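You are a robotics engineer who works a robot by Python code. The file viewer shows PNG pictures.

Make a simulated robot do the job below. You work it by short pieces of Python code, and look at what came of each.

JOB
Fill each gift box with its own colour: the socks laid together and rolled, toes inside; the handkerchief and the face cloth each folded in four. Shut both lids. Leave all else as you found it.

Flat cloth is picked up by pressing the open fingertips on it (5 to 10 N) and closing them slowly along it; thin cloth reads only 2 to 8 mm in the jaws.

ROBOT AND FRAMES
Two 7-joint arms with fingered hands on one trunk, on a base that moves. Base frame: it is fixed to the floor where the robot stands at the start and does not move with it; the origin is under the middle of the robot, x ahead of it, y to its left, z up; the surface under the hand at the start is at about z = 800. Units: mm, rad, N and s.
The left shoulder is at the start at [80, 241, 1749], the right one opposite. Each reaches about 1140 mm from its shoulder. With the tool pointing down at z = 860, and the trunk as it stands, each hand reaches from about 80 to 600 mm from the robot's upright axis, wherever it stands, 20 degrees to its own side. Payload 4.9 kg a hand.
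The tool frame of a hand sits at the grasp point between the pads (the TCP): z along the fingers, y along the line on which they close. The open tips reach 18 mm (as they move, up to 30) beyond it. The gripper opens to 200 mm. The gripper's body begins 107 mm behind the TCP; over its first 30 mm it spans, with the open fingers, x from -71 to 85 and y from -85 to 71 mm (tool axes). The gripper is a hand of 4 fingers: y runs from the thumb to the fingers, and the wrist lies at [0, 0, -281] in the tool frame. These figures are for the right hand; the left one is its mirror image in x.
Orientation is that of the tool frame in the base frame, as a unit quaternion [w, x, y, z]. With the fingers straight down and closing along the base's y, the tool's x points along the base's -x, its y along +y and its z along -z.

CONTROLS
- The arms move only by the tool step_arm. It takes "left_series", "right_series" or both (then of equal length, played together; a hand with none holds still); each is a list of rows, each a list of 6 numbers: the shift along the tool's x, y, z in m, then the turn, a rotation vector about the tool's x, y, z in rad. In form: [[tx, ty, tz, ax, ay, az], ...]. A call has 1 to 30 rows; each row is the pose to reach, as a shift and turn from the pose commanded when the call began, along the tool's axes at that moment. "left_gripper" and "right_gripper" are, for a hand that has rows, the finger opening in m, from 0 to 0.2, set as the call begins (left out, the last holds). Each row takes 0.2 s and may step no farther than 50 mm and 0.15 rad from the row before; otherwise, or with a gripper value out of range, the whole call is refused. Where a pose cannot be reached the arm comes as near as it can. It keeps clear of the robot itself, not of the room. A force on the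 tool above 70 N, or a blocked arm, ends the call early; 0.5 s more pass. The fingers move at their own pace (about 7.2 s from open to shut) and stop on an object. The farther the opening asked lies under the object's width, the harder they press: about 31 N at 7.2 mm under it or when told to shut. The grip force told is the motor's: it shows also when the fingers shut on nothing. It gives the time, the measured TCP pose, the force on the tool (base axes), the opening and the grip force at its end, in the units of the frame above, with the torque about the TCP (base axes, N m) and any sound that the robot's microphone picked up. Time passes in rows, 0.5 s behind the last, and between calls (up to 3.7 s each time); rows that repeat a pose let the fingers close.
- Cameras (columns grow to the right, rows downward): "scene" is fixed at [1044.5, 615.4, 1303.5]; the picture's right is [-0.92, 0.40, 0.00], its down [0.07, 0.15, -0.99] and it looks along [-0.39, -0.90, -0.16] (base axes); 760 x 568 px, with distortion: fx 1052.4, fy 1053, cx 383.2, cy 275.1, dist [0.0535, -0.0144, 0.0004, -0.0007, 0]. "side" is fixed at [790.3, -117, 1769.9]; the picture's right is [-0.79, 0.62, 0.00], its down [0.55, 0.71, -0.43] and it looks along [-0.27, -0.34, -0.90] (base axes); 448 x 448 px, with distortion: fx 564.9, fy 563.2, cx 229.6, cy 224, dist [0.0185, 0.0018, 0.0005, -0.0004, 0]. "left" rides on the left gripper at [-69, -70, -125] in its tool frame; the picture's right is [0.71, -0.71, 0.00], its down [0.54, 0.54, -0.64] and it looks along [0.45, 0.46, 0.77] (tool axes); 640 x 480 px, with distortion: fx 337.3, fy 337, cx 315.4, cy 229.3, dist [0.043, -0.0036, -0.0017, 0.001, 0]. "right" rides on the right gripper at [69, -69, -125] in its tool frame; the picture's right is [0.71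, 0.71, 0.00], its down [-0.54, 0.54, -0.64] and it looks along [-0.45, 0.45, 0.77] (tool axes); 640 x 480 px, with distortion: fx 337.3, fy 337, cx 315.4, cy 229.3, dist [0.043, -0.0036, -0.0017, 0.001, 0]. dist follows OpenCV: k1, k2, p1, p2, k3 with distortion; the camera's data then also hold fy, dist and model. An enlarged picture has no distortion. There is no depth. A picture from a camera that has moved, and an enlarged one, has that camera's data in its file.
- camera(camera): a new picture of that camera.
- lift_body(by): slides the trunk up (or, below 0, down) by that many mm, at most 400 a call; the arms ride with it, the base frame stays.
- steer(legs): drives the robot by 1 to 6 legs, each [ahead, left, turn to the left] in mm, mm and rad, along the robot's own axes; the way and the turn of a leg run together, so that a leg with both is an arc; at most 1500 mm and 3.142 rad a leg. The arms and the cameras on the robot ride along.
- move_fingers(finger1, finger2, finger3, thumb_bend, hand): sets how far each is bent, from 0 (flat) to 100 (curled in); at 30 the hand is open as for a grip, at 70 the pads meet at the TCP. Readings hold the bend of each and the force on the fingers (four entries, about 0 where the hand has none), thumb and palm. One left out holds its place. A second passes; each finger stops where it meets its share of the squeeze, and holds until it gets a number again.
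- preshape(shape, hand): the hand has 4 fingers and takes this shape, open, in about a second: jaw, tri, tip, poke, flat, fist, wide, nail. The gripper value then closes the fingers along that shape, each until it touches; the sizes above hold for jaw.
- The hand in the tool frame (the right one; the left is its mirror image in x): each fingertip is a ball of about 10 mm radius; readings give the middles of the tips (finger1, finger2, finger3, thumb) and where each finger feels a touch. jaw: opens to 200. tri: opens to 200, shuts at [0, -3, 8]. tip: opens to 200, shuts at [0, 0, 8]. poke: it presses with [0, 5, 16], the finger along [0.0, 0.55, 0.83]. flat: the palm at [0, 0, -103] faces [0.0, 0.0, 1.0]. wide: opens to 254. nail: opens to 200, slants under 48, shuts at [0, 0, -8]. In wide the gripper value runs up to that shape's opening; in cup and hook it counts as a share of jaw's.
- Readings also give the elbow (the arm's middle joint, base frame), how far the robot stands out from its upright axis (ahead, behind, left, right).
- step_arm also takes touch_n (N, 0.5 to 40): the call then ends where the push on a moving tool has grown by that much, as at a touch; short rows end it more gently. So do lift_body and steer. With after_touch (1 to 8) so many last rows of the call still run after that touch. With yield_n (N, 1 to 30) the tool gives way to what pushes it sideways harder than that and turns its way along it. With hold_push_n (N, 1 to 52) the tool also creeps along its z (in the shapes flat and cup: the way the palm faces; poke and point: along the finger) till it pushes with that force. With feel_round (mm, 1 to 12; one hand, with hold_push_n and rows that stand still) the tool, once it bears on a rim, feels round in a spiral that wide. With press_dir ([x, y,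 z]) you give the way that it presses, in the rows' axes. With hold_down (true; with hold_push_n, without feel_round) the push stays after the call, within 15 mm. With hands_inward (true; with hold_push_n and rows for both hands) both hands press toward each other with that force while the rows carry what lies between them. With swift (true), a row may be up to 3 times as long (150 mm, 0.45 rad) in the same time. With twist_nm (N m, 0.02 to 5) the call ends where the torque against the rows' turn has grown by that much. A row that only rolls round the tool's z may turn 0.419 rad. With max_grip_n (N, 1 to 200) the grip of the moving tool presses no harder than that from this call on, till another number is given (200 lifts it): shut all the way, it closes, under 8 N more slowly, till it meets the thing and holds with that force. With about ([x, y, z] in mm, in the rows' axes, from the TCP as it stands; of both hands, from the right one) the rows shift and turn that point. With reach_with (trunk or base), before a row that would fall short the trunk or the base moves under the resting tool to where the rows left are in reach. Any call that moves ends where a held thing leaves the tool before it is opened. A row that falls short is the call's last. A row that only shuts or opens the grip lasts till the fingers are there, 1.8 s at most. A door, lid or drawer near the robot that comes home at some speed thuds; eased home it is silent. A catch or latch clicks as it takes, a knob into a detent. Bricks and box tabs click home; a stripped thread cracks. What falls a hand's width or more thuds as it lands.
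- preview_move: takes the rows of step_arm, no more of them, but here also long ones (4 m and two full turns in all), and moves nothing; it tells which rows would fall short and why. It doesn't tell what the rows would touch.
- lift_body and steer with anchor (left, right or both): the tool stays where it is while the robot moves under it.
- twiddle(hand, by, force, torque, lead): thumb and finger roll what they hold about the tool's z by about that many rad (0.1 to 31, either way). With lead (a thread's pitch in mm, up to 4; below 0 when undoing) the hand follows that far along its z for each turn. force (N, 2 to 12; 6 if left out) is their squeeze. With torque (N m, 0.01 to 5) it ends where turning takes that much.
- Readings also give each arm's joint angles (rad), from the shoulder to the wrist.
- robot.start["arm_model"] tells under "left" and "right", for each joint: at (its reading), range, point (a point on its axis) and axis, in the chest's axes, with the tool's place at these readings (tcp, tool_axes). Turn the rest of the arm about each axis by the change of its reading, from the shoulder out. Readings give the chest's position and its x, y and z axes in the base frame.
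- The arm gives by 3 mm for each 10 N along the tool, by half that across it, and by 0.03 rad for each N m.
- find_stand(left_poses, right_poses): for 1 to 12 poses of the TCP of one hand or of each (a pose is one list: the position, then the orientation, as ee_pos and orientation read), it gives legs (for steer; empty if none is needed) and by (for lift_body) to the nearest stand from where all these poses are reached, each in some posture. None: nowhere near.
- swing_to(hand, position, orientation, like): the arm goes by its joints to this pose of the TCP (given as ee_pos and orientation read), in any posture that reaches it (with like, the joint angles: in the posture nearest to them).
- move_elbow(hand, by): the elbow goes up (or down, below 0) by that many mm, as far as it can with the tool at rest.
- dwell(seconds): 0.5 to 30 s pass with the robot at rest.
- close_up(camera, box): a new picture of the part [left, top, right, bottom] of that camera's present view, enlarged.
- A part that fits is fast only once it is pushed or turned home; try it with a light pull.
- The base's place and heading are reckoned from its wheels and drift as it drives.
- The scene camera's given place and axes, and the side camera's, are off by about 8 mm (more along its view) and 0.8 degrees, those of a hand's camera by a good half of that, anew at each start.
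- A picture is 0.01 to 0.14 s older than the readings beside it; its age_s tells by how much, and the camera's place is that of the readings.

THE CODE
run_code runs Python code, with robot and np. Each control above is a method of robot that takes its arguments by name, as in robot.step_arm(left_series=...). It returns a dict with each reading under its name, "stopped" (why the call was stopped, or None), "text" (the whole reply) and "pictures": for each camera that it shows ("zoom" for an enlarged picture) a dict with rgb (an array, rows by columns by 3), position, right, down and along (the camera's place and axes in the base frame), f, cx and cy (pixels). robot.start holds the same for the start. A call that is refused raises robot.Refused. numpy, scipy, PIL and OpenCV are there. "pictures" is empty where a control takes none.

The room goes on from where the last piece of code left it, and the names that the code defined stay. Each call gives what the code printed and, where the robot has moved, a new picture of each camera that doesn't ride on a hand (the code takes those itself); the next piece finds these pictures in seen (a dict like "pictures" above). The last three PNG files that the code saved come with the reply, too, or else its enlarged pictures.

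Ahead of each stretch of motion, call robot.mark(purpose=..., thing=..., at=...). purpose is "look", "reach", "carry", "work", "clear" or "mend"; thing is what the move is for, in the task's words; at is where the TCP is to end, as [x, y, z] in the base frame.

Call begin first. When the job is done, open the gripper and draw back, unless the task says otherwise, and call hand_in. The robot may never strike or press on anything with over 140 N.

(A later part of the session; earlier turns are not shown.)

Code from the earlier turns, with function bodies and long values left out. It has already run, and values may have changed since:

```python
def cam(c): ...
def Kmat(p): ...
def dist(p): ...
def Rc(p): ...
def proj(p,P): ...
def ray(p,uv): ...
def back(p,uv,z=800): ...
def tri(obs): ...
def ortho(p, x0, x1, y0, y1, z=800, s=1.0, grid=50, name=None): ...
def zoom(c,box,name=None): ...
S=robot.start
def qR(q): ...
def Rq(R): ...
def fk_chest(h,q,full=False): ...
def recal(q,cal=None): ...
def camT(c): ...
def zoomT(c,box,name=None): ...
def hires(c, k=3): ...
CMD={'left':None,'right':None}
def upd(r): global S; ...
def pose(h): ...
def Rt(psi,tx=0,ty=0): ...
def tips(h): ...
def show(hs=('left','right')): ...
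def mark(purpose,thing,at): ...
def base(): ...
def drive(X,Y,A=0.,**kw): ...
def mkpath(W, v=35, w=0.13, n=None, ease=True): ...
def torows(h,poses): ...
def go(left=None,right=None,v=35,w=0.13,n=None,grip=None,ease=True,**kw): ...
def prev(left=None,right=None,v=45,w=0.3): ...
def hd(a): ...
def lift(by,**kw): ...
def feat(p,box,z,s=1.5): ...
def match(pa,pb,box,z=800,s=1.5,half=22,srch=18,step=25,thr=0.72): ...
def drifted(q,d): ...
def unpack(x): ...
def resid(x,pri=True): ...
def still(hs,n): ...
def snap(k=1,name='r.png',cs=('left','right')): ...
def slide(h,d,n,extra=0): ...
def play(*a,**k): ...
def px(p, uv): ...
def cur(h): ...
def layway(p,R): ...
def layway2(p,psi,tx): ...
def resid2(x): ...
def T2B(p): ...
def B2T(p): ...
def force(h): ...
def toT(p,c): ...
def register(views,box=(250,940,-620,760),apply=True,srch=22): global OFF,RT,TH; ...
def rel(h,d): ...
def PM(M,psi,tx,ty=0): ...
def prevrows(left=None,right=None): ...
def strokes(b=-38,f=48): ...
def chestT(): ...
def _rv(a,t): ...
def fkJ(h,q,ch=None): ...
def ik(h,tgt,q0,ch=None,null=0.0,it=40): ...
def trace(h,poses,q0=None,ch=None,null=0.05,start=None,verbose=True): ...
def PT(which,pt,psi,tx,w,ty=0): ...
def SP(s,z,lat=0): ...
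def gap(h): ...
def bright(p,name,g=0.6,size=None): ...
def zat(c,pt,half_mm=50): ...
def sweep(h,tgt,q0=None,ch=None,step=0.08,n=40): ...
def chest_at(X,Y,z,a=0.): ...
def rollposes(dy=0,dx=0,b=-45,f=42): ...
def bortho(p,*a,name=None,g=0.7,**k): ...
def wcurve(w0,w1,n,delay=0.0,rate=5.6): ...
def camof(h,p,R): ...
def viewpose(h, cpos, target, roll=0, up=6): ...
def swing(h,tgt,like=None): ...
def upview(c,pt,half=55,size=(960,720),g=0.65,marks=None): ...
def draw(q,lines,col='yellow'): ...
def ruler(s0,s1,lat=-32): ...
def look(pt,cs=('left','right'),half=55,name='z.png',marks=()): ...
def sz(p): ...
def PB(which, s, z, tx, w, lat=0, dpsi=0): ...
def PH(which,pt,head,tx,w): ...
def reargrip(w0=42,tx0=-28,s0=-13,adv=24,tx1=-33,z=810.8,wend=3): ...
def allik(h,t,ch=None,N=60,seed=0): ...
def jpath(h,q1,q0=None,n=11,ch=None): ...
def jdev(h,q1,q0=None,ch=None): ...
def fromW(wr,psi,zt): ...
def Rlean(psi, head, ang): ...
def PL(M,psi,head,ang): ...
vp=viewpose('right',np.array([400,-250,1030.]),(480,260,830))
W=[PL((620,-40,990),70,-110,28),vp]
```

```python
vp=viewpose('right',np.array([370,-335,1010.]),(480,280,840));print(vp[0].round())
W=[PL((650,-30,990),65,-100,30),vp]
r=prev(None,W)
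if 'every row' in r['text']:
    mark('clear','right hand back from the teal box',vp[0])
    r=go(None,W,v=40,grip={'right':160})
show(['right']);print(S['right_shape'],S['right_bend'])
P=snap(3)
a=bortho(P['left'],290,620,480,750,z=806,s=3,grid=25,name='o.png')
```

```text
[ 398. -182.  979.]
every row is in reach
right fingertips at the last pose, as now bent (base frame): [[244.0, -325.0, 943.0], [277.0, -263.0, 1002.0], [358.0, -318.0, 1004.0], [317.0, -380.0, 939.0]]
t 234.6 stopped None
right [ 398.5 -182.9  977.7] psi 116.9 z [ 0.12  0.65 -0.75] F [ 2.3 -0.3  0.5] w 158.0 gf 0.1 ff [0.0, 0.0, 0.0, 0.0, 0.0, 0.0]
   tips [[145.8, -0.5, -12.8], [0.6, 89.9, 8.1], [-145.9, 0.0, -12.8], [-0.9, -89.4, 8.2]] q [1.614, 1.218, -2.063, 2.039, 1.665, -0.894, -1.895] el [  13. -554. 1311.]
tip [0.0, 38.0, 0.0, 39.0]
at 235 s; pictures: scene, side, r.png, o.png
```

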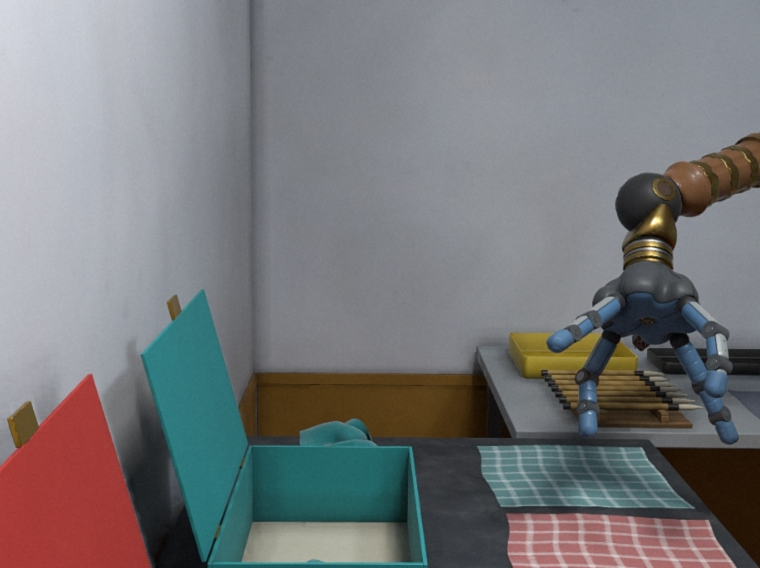

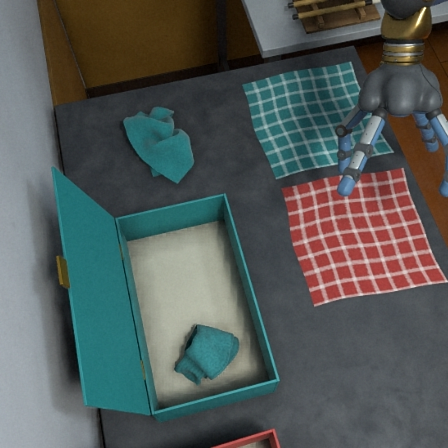

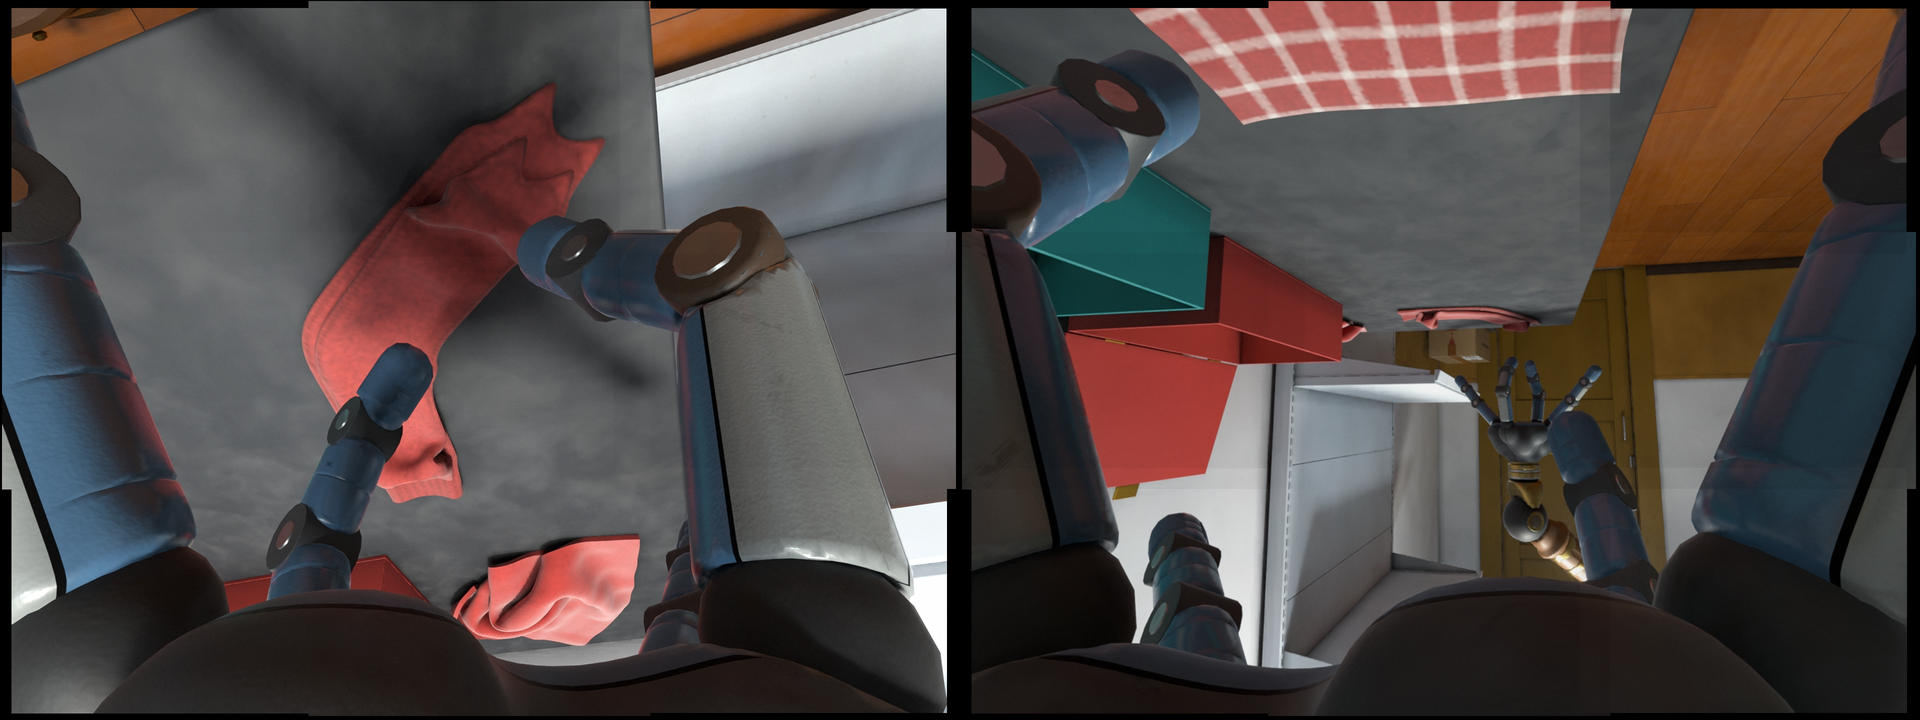

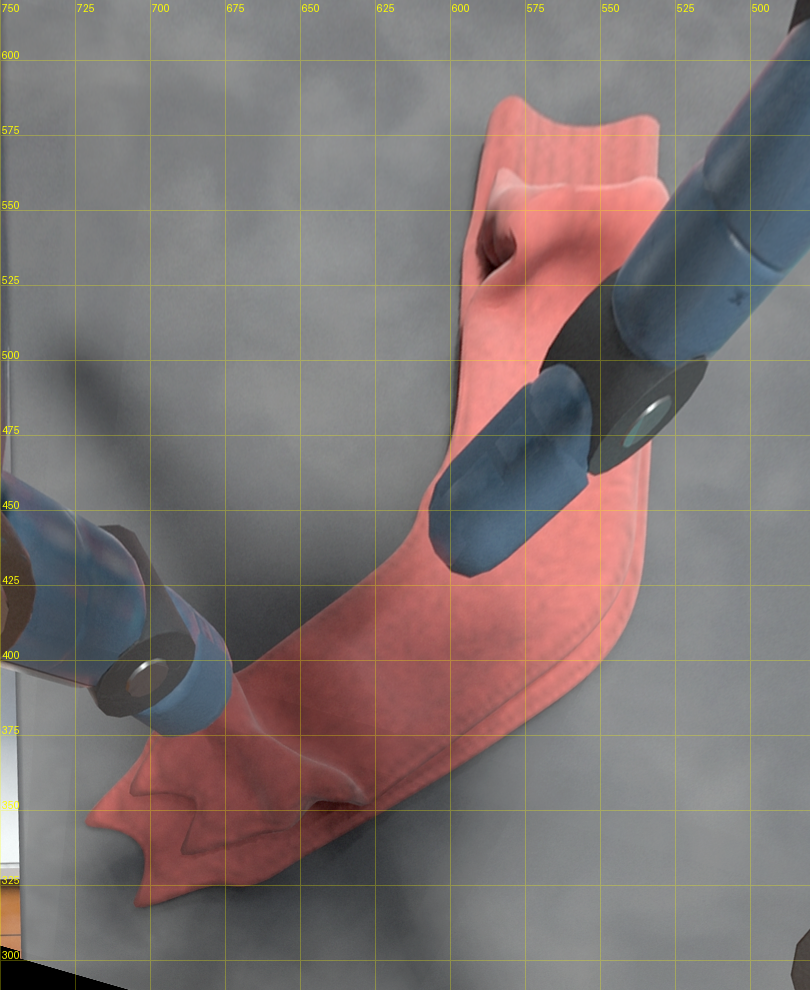

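```python
ps=-58;n0=np.array([337.,703,0]);c0=n0+hd(ps)*54+[0,0,810.2]
mark('reach','red socks: pinch the toes',c0)
r=go([PM(c0+[0,0,25],ps,0),PM(c0,ps,0)],v=24,grip={'left':50},max_grip_n=14)
print(force('left'),tips('left').round(1))
r=play({'left':slide('left',hd(ps)*22,8,3)},grip={'left':0},hold_push_n=8)
show(['left']);print(gap('left'))
Z=look(pose('left')[0],half=70)
```

```text
[ 0.66616458 -1.01795125  8.6       ] [[241.9 580.  833.5]
 [383.9 628.4 813.4]
 [490.5 735.2 836.2]
 [347.4 685.6 812.5]]
t 238.7 stopped None
left [377.4 638.6 821.4] psi -58.0 z [ 0.  0. -1.] F [-1.6  0.9  6.5] w 2.9 gf 14.3 ff [0.0, 0.0, 0.0, 0.0, 0.0, 0.0]
   tips [[-133.7, 0.3, -3.7], [-0.6, 11.7, 9.1], [133.5, -0.2, -4.5], [0.1, -10.1, 8.1]] q [1.426, 1.377, -2.307, 1.752, 1.162, -0.909, -0.471] el [  83.  767. 1369.]
21.8
at 239 s; pictures: scene, side, z.png
```

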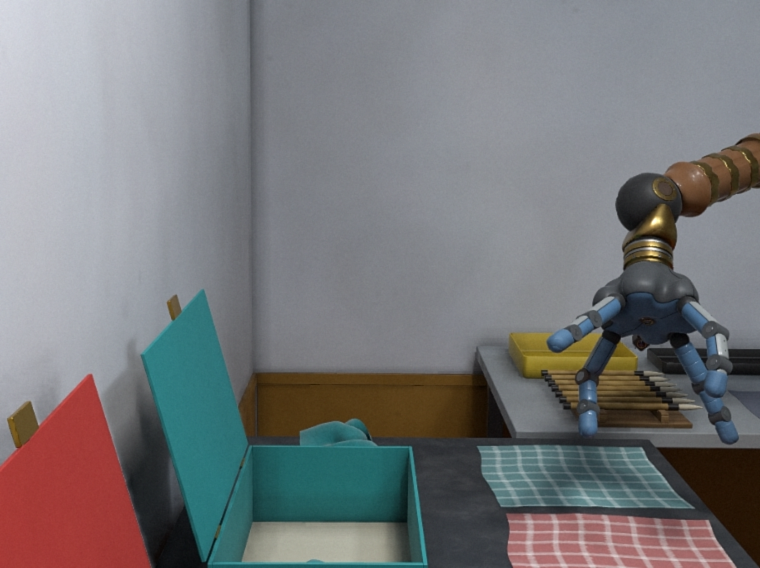

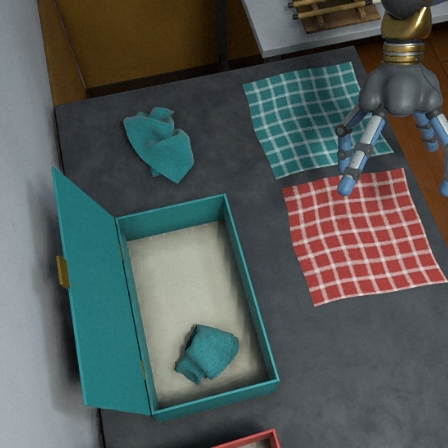

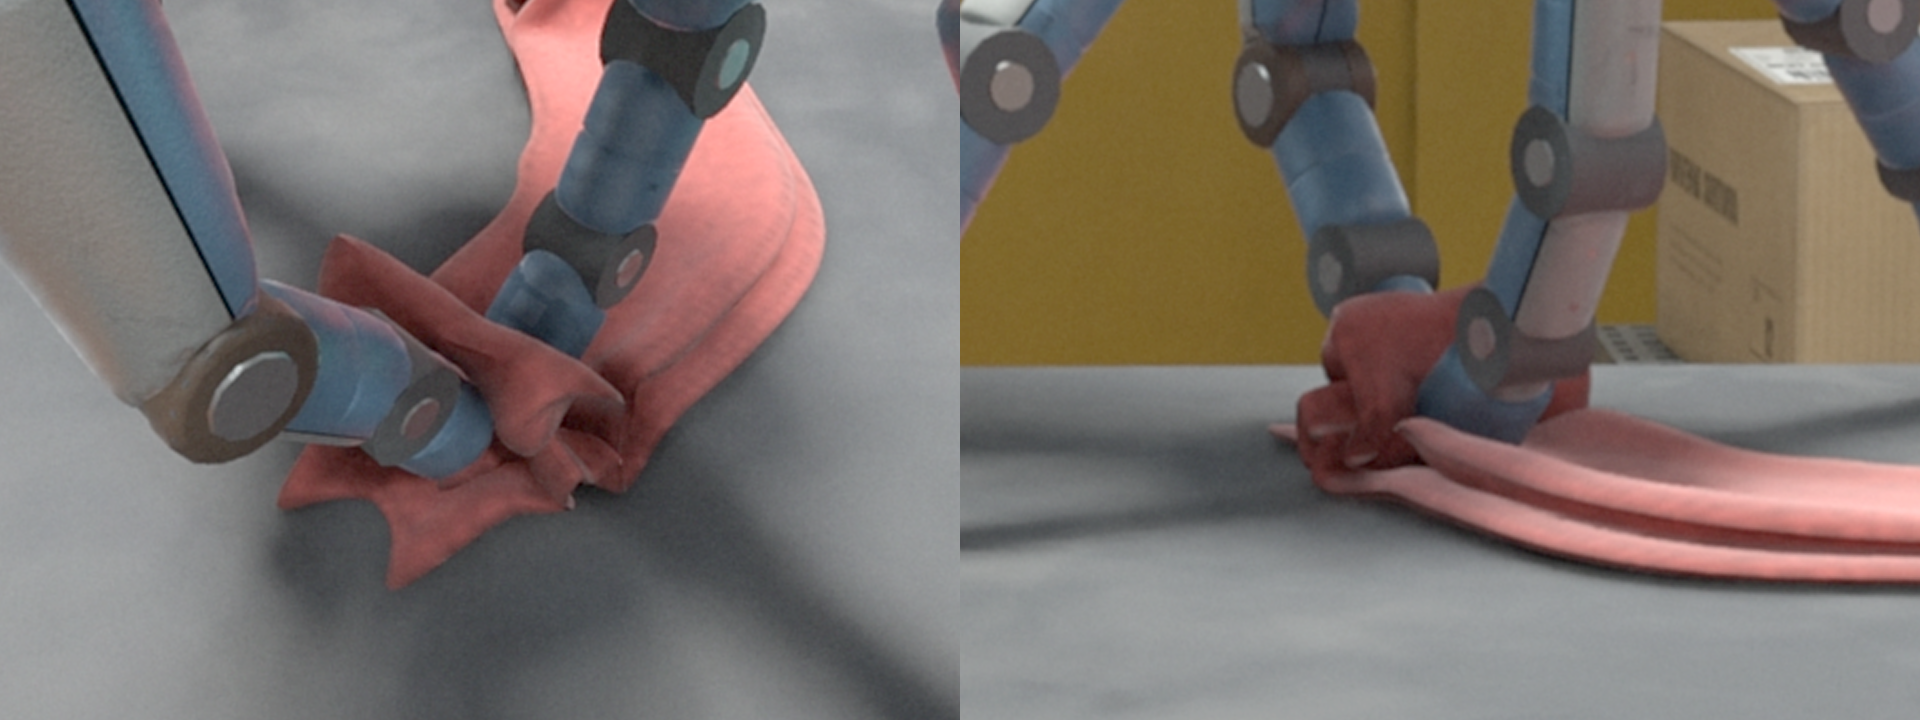

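```python
W=[PM((383,630,835),-58,0),PM((412,595,905),-70,0)]
mark('work','red socks: lift by the toes to tuck them in',(490,460,1090))
r=go(W,v=26)
show(['left']);print(gap('left'))
Z=look(pose('left')[0]-[0,0,45],half=100)
```

```text
t 241.0 stopped None
left [411.8 596.5 911.8] psi -69.8 z [-0.   -0.01 -1.  ] F [-1.1  0.5 -1.1] w 2.9 gf 14.0 ff [0.0, 0.0, 0.1, 0.0, 0.0, 0.1]
   tips [[-115.7, -0.2, 5.4], [0.1, 11.2, 9.0], [115.8, 0.0, 5.2], [0.1, -10.1, 8.1]] q [1.365, 1.506, -2.213, 1.899, 1.269, -0.988, -0.578] el [ 114.  771. 1430.]
21.3
at 241 s; pictures: scene, side, z.png
```

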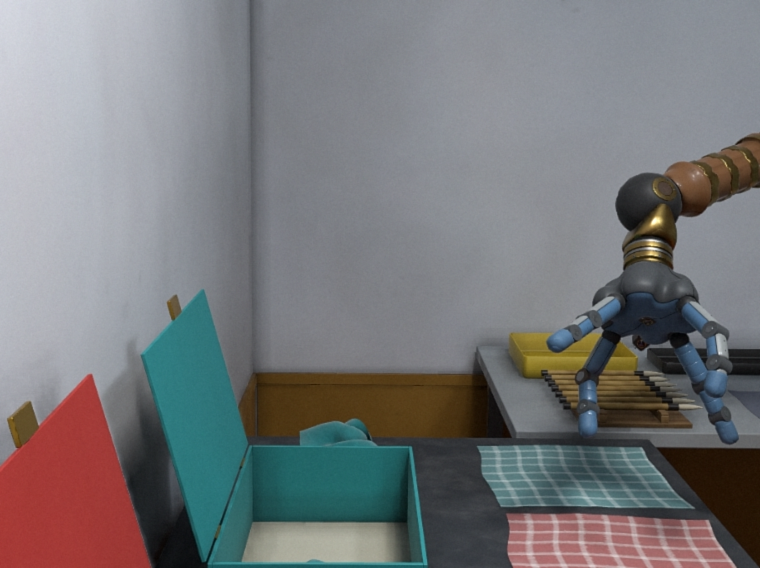

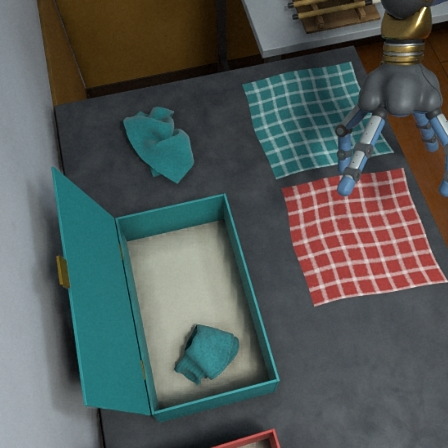

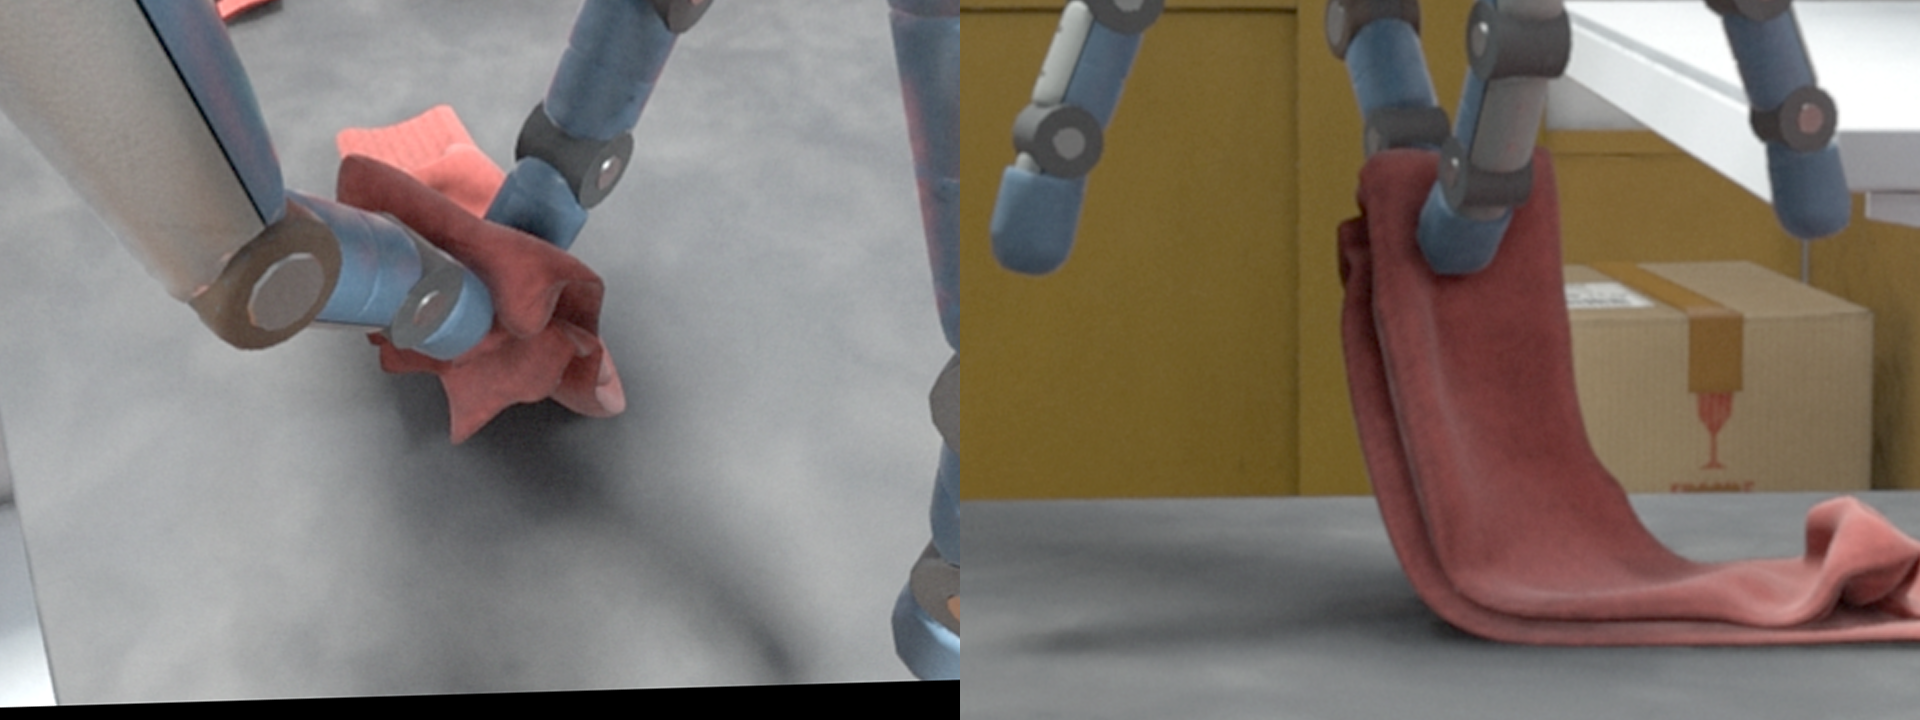

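```python
W=[PM((455,560,1000),-90,0),PM((480,510,1068),-130,0),PM((480,455,1072),-175,0)]
r=prev(W,None)
r=go(W,v=26,w=0.12)
show(['left']);print(gap('left'))
Z=look(pose('left')[0]-[0,0,135],half=170,cs=('right','left'))
```

```text
every row is in reach
left fingertips at the last pose, as now bent (base frame): [[661.0, 334.0, 1074.0], [613.0, 228.0, 1072.0], [587.0, 115.0, 1074.0], [633.0, 221.0, 1072.0]]
t 245.2 stopped None
left [ 479.6  453.5 1080.2] psi -175.0 z [-0.01  0.01 -1.  ] F [1.  0.2 0.2] w 1.8 gf 14.3 ff [0.0, 0.0, 0.0, 0.0, 0.1, 0.1]
   tips [[-115.7, -0.2, 5.4], [3.1, 11.9, 8.3], [115.8, 0.0, 5.2], [-0.1, -10.5, 8.8]] q [1.11, 1.749, -1.995, 2.068, 1.525, -1.122, -2.126] el [ 221.  723. 1546.]
22.6
at 246 s; pictures: scene, side, z.png
```

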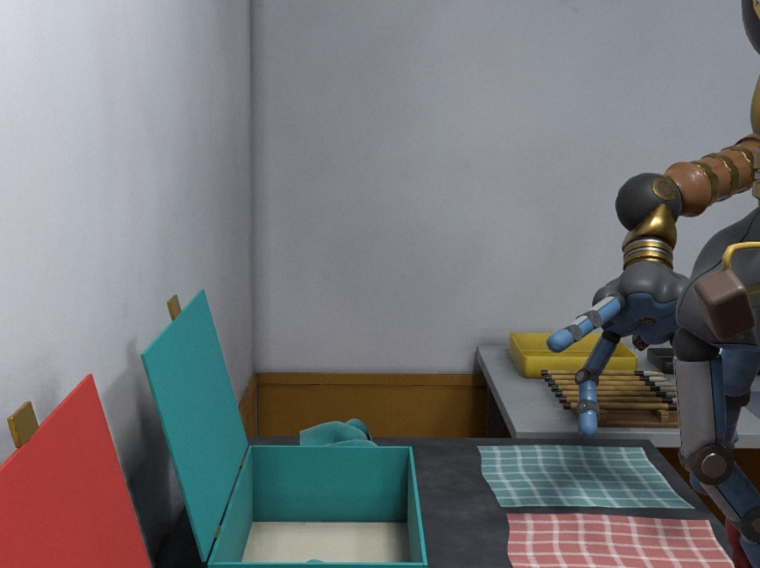

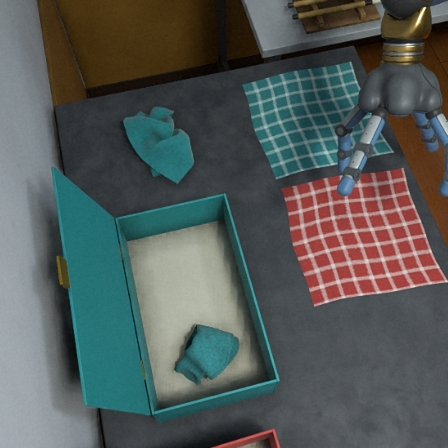

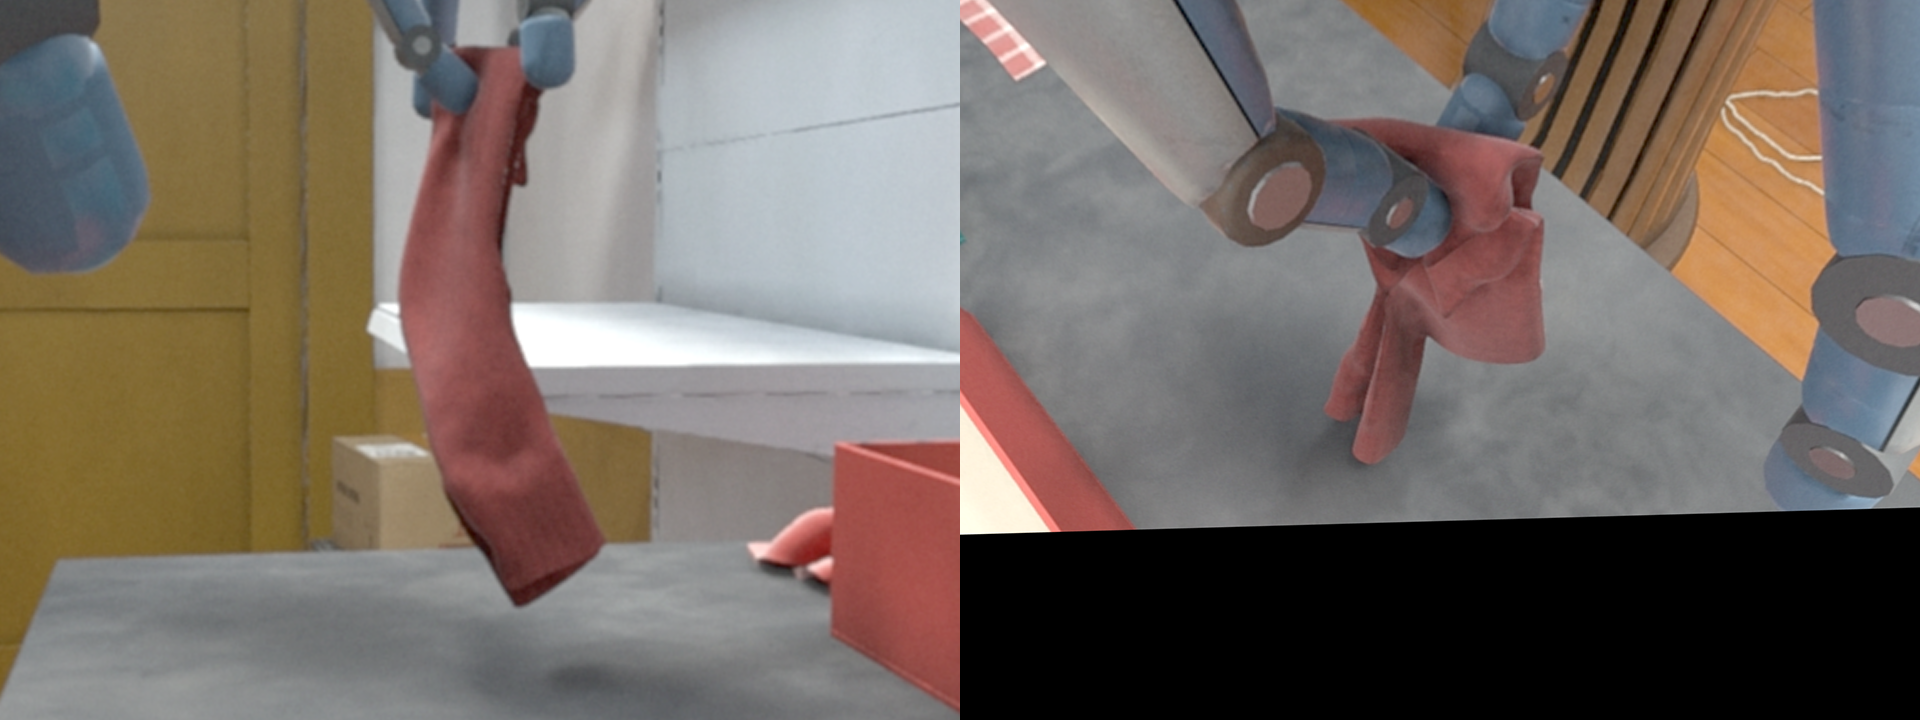

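```python
Z=look((505,450,850),half=60,cs=('right','left'))
print(Z['left']['position'].round(),Z['right']['position'].round())
```

```text
[ 549.  533. 1209.] [ 366. -340. 1008.]
at 246 s; pictures: z.png
```

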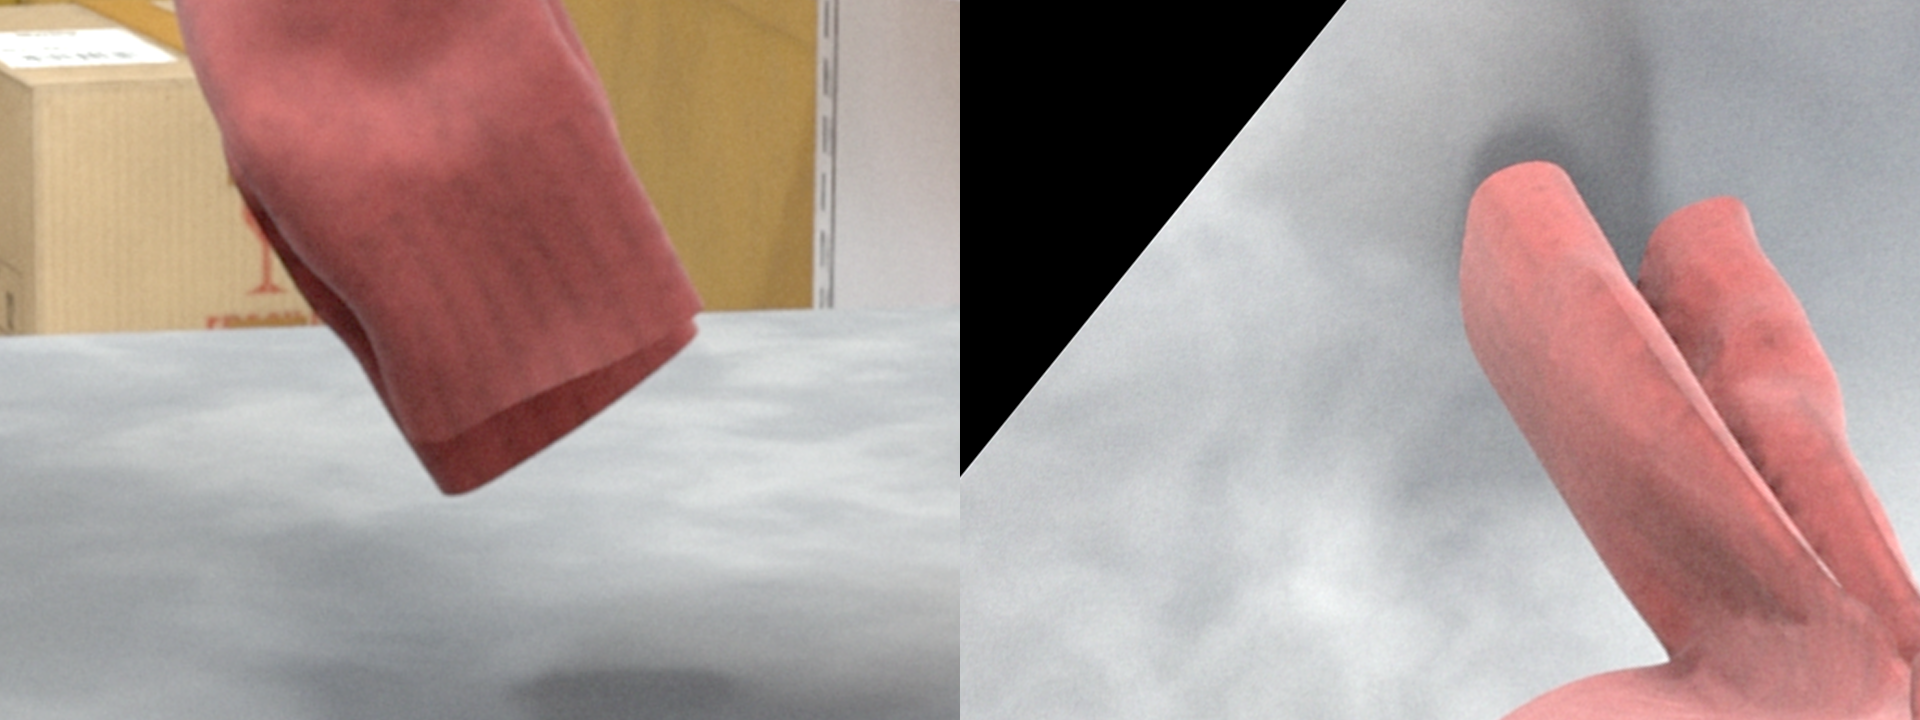

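```python
L,R_=Z['left'],Z['right']
print('lower +X corner',tri([(L,(570,165)),(R_,(697,332))]))
print('upper +X corner',tri([(L,(745,202)),(R_,(702,312))]))
for uv in [(450,492),(430,440)]:
    for y in (400,430,460,490):
        d=back(R_,uv,830)[0]-R_['position'];p=R_['position']+d*(y-R_['position'][1])/d[1];print(uv,p.round(),proj(L,p[None])[0].round())
```

```text
lower +X corner (array([538.2, 436.2, 856.2]), array([0.7, 0.7]))
upper +X corner (array([532.5, 408.9, 864.8]), array([1., 1.]))
(450, 492) [491. 400. 839.] [741. 421.]
(450, 492) [497. 430. 832.] [568. 393.]
(450, 492) [502. 460. 825.] [393. 364.]
(450, 492) [507. 490. 818.] [219. 336.]
(430, 440) [488. 400. 848.] [757. 446.]
(430, 440) [493. 430. 841.] [581. 418.]
(430, 440) [498. 460. 835.] [403. 390.]
(430, 440) [503. 490. 828.] [225. 362.]
at 246 s; pictures: none, as the robot has not moved
```

```python
W=[PM((478,440,1056),-192,0),PM((475,412,1038),-197,0),PM((462,335,1020),-194,0),PM((449,262,974),-162,0)]
mark('work','red socks: lay the legs out under the toes',(472,112,865))
r=go(W,v=24,w=0.12)
show(['left']);print(gap('left'))
Z=look((470,330,870),half=130,cs=('right','left'))
```

```text
t 249.6 stopped None
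left [448.9 262.1 982.3] psi -162.4 z [ 0.01  0.   -1.  ] F [-0.7  1.2  0.8] w 1.8 gf 14.1 ff [0.0, 0.0, 0.1, 0.0, 0.0, 0.1]
   tips [[-115.7, -0.2, 5.4], [3.1, 11.9, 8.3], [115.8, 0.0, 5.2], [-0.1, -10.5, 8.8]] q [0.775, 1.499, -2.059, 2.084, 1.237, -1.183, -1.443] el [ 334.  628. 1431.]
22.6
at 250 s; pictures: scene, side, z.png
```

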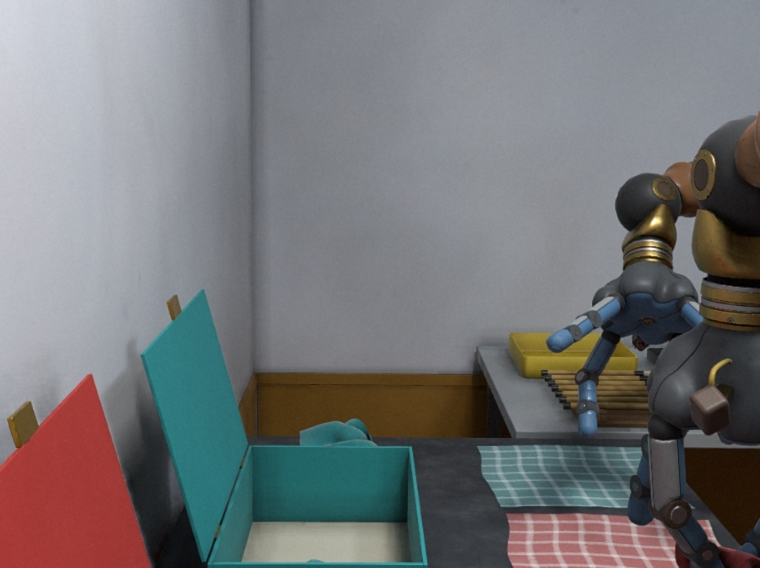

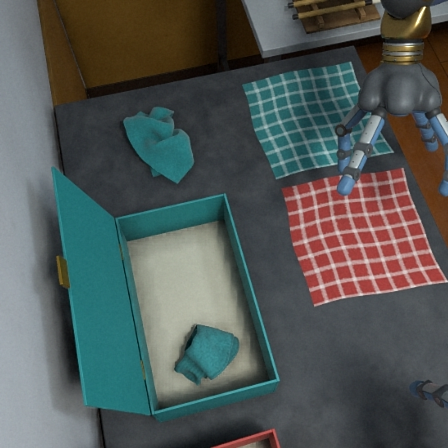

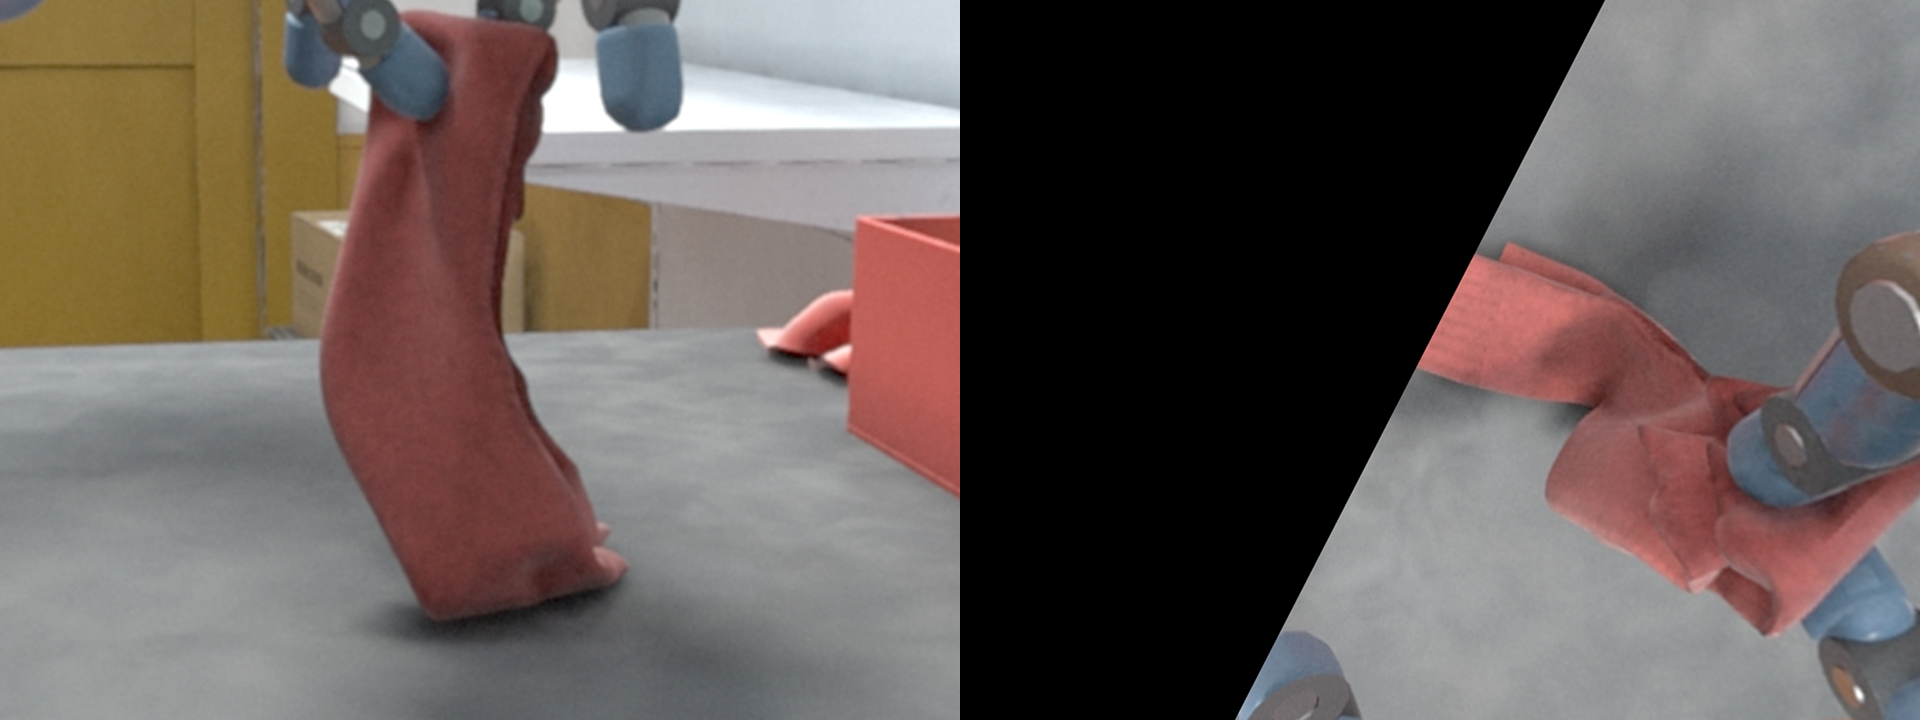

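```python
W=[PM((444,192,917),-105,0),PM((461,143,873),-76,0),PM((473,114,857),-70,0)]
r=go(W,v=22,w=0.12)
show(['left']);print(gap('left'))
Z=look((465,190,825),half=110,cs=('right','left'))
P=snap(3,name='r.png');a=bortho(P['left'],380,580,60,400,z=808,s=3,grid=25,name='o.png')
```

```text
t 253.4 stopped None
left [472.8 113.7 865.9] psi -70.2 z [ 0.01 -0.   -1.  ] F [-0.9  0.6 -0.3] w 1.8 gf 13.9 ff [0.0, 0.1, 0.0, 0.0, 0.1, 0.0]
   tips [[-115.7, -0.2, 5.4], [-0.7, 11.8, 7.7], [115.8, 0.0, 5.2], [-0.1, -10.5, 8.8]] q [0.524, 1.04, -1.878, 1.723, 0.983, -1.381, 0.112] el [ 339.  499. 1246.]
22.3
at 253 s; pictures: scene, side, z.png, r.png, o.png
```

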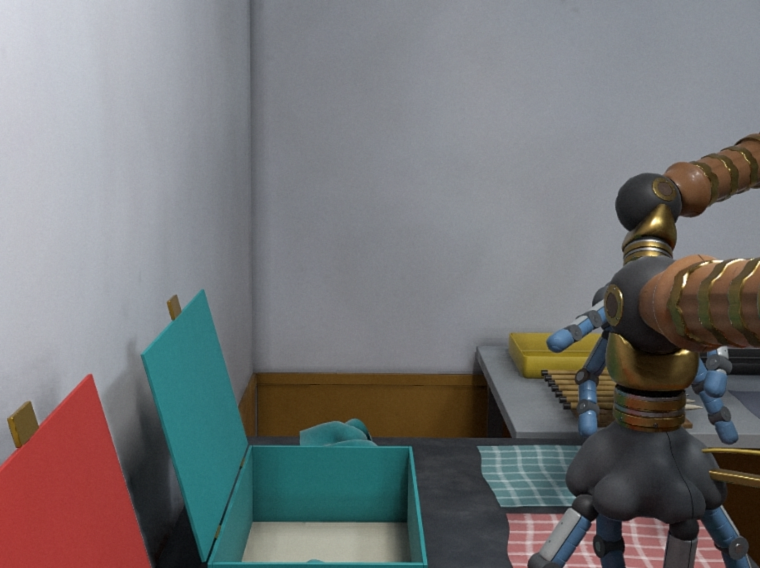

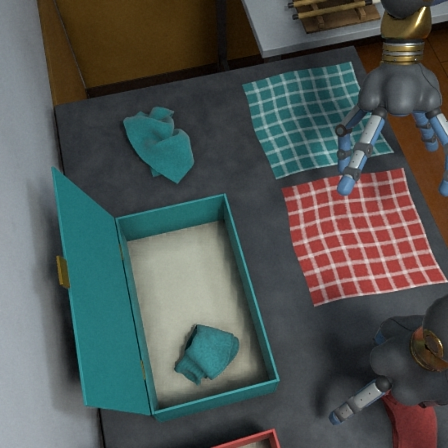

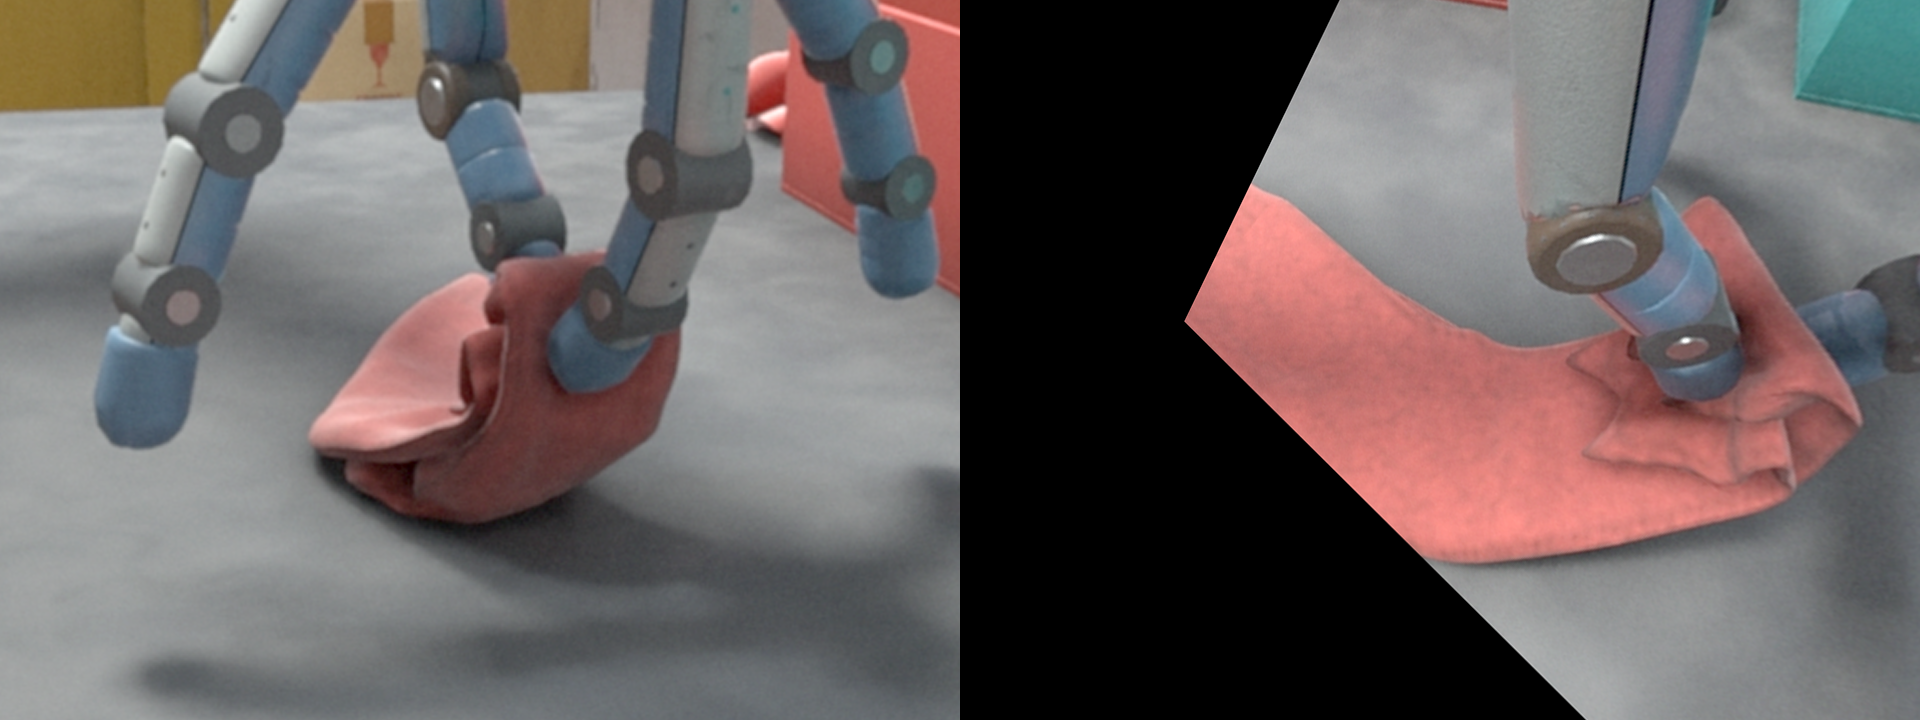

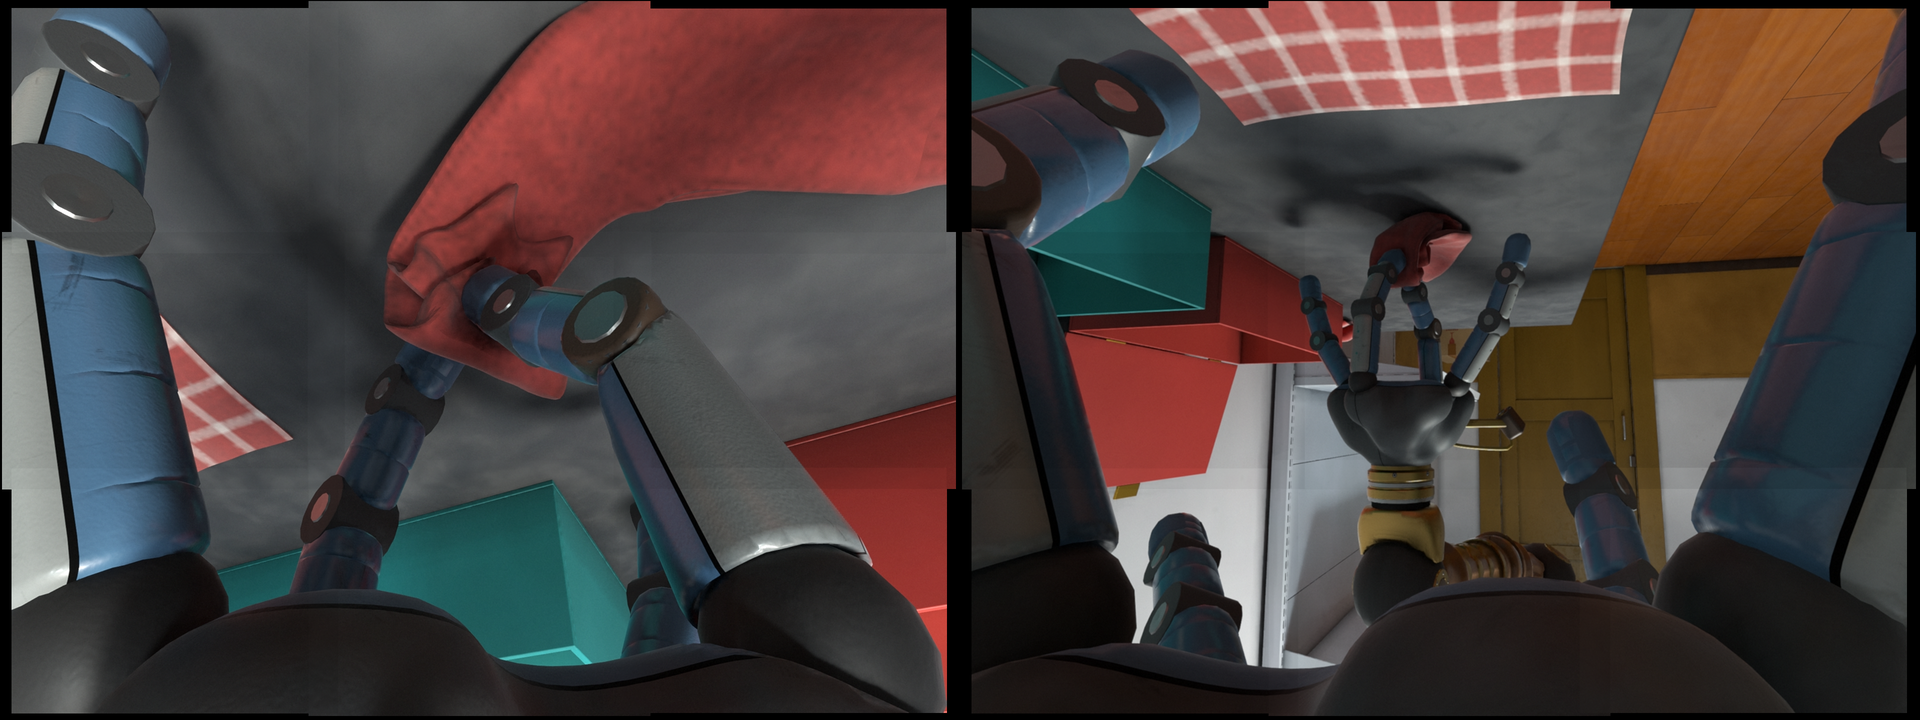

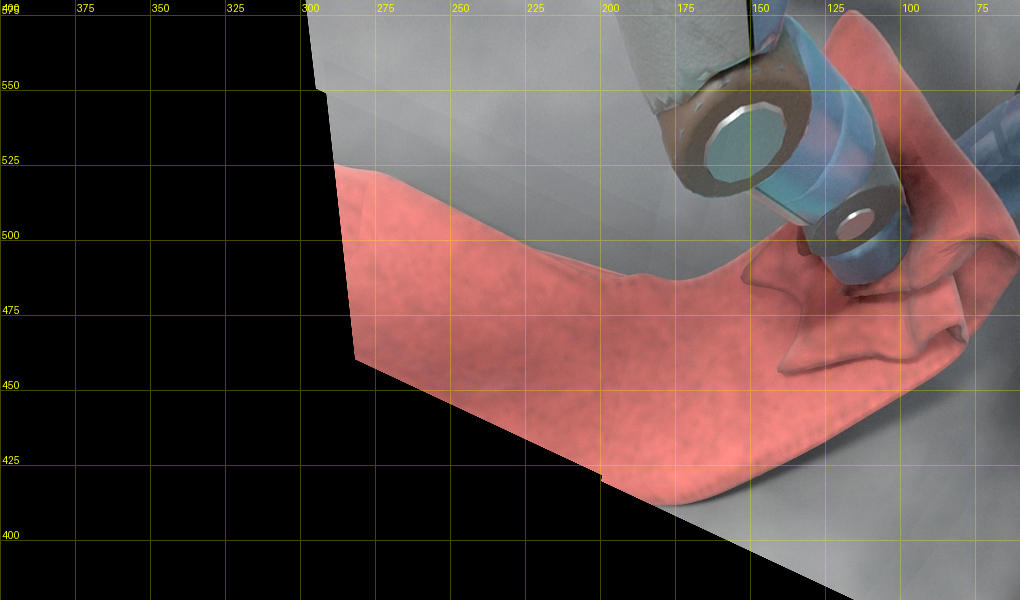

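```python
O=np.array([473.,114,0]);PSI=107
W=[PB('mid',10,860,20,3),PB('mid',28,852,38,3),PB('mid',42,839,44,3),PB('mid',50,830,44,3)]
r=prev(W,None)
mark('work','red socks: first turn, toes inside',W[-1][0])
r=go(W,v=20,w=0.12)
show(['left']);print(gap('left'),[sz(t) for t in tips('left')])
Z=look(SP(35,825),half=70,cs=('left','right'))
```

```text
every row is in reach
left fingertips at the last pose, as now bent (base frame): [[372.0, -20.0, 831.0], [486.0, -44.0, 839.0], [602.0, -48.0, 832.0], [488.0, -29.0, 823.0]]
t 255.6 stopped None
left [457.2 167.3 836.2] psi -73.3 z [ 0.2  -0.67 -0.72] F [-1.4 -0.2  4.4] w 1.4 gf 14.2 ff [0.0, 0.0, 0.0, 0.0, 0.1, 0.0]
   tips [[-115.7, -0.2, 5.4], [-0.6, 13.5, 7.9], [115.8, 0.0, 5.2], [-0.6, -8.6, 7.5]] q [1.159, 0.965, -2.199, 1.796, 1.211, -0.506, -0.597] el [ 163.  654. 1208.]
22.1 [array([ 52.6, 115.2, 831.6]), array([4.04e+01, 2.00e-01, 8.40e+02]), array([  51.3, -116.2,  833. ]), array([5.650e+01, 1.000e-01, 8.248e+02])]
at 256 s; pictures: scene, side, z.png
```

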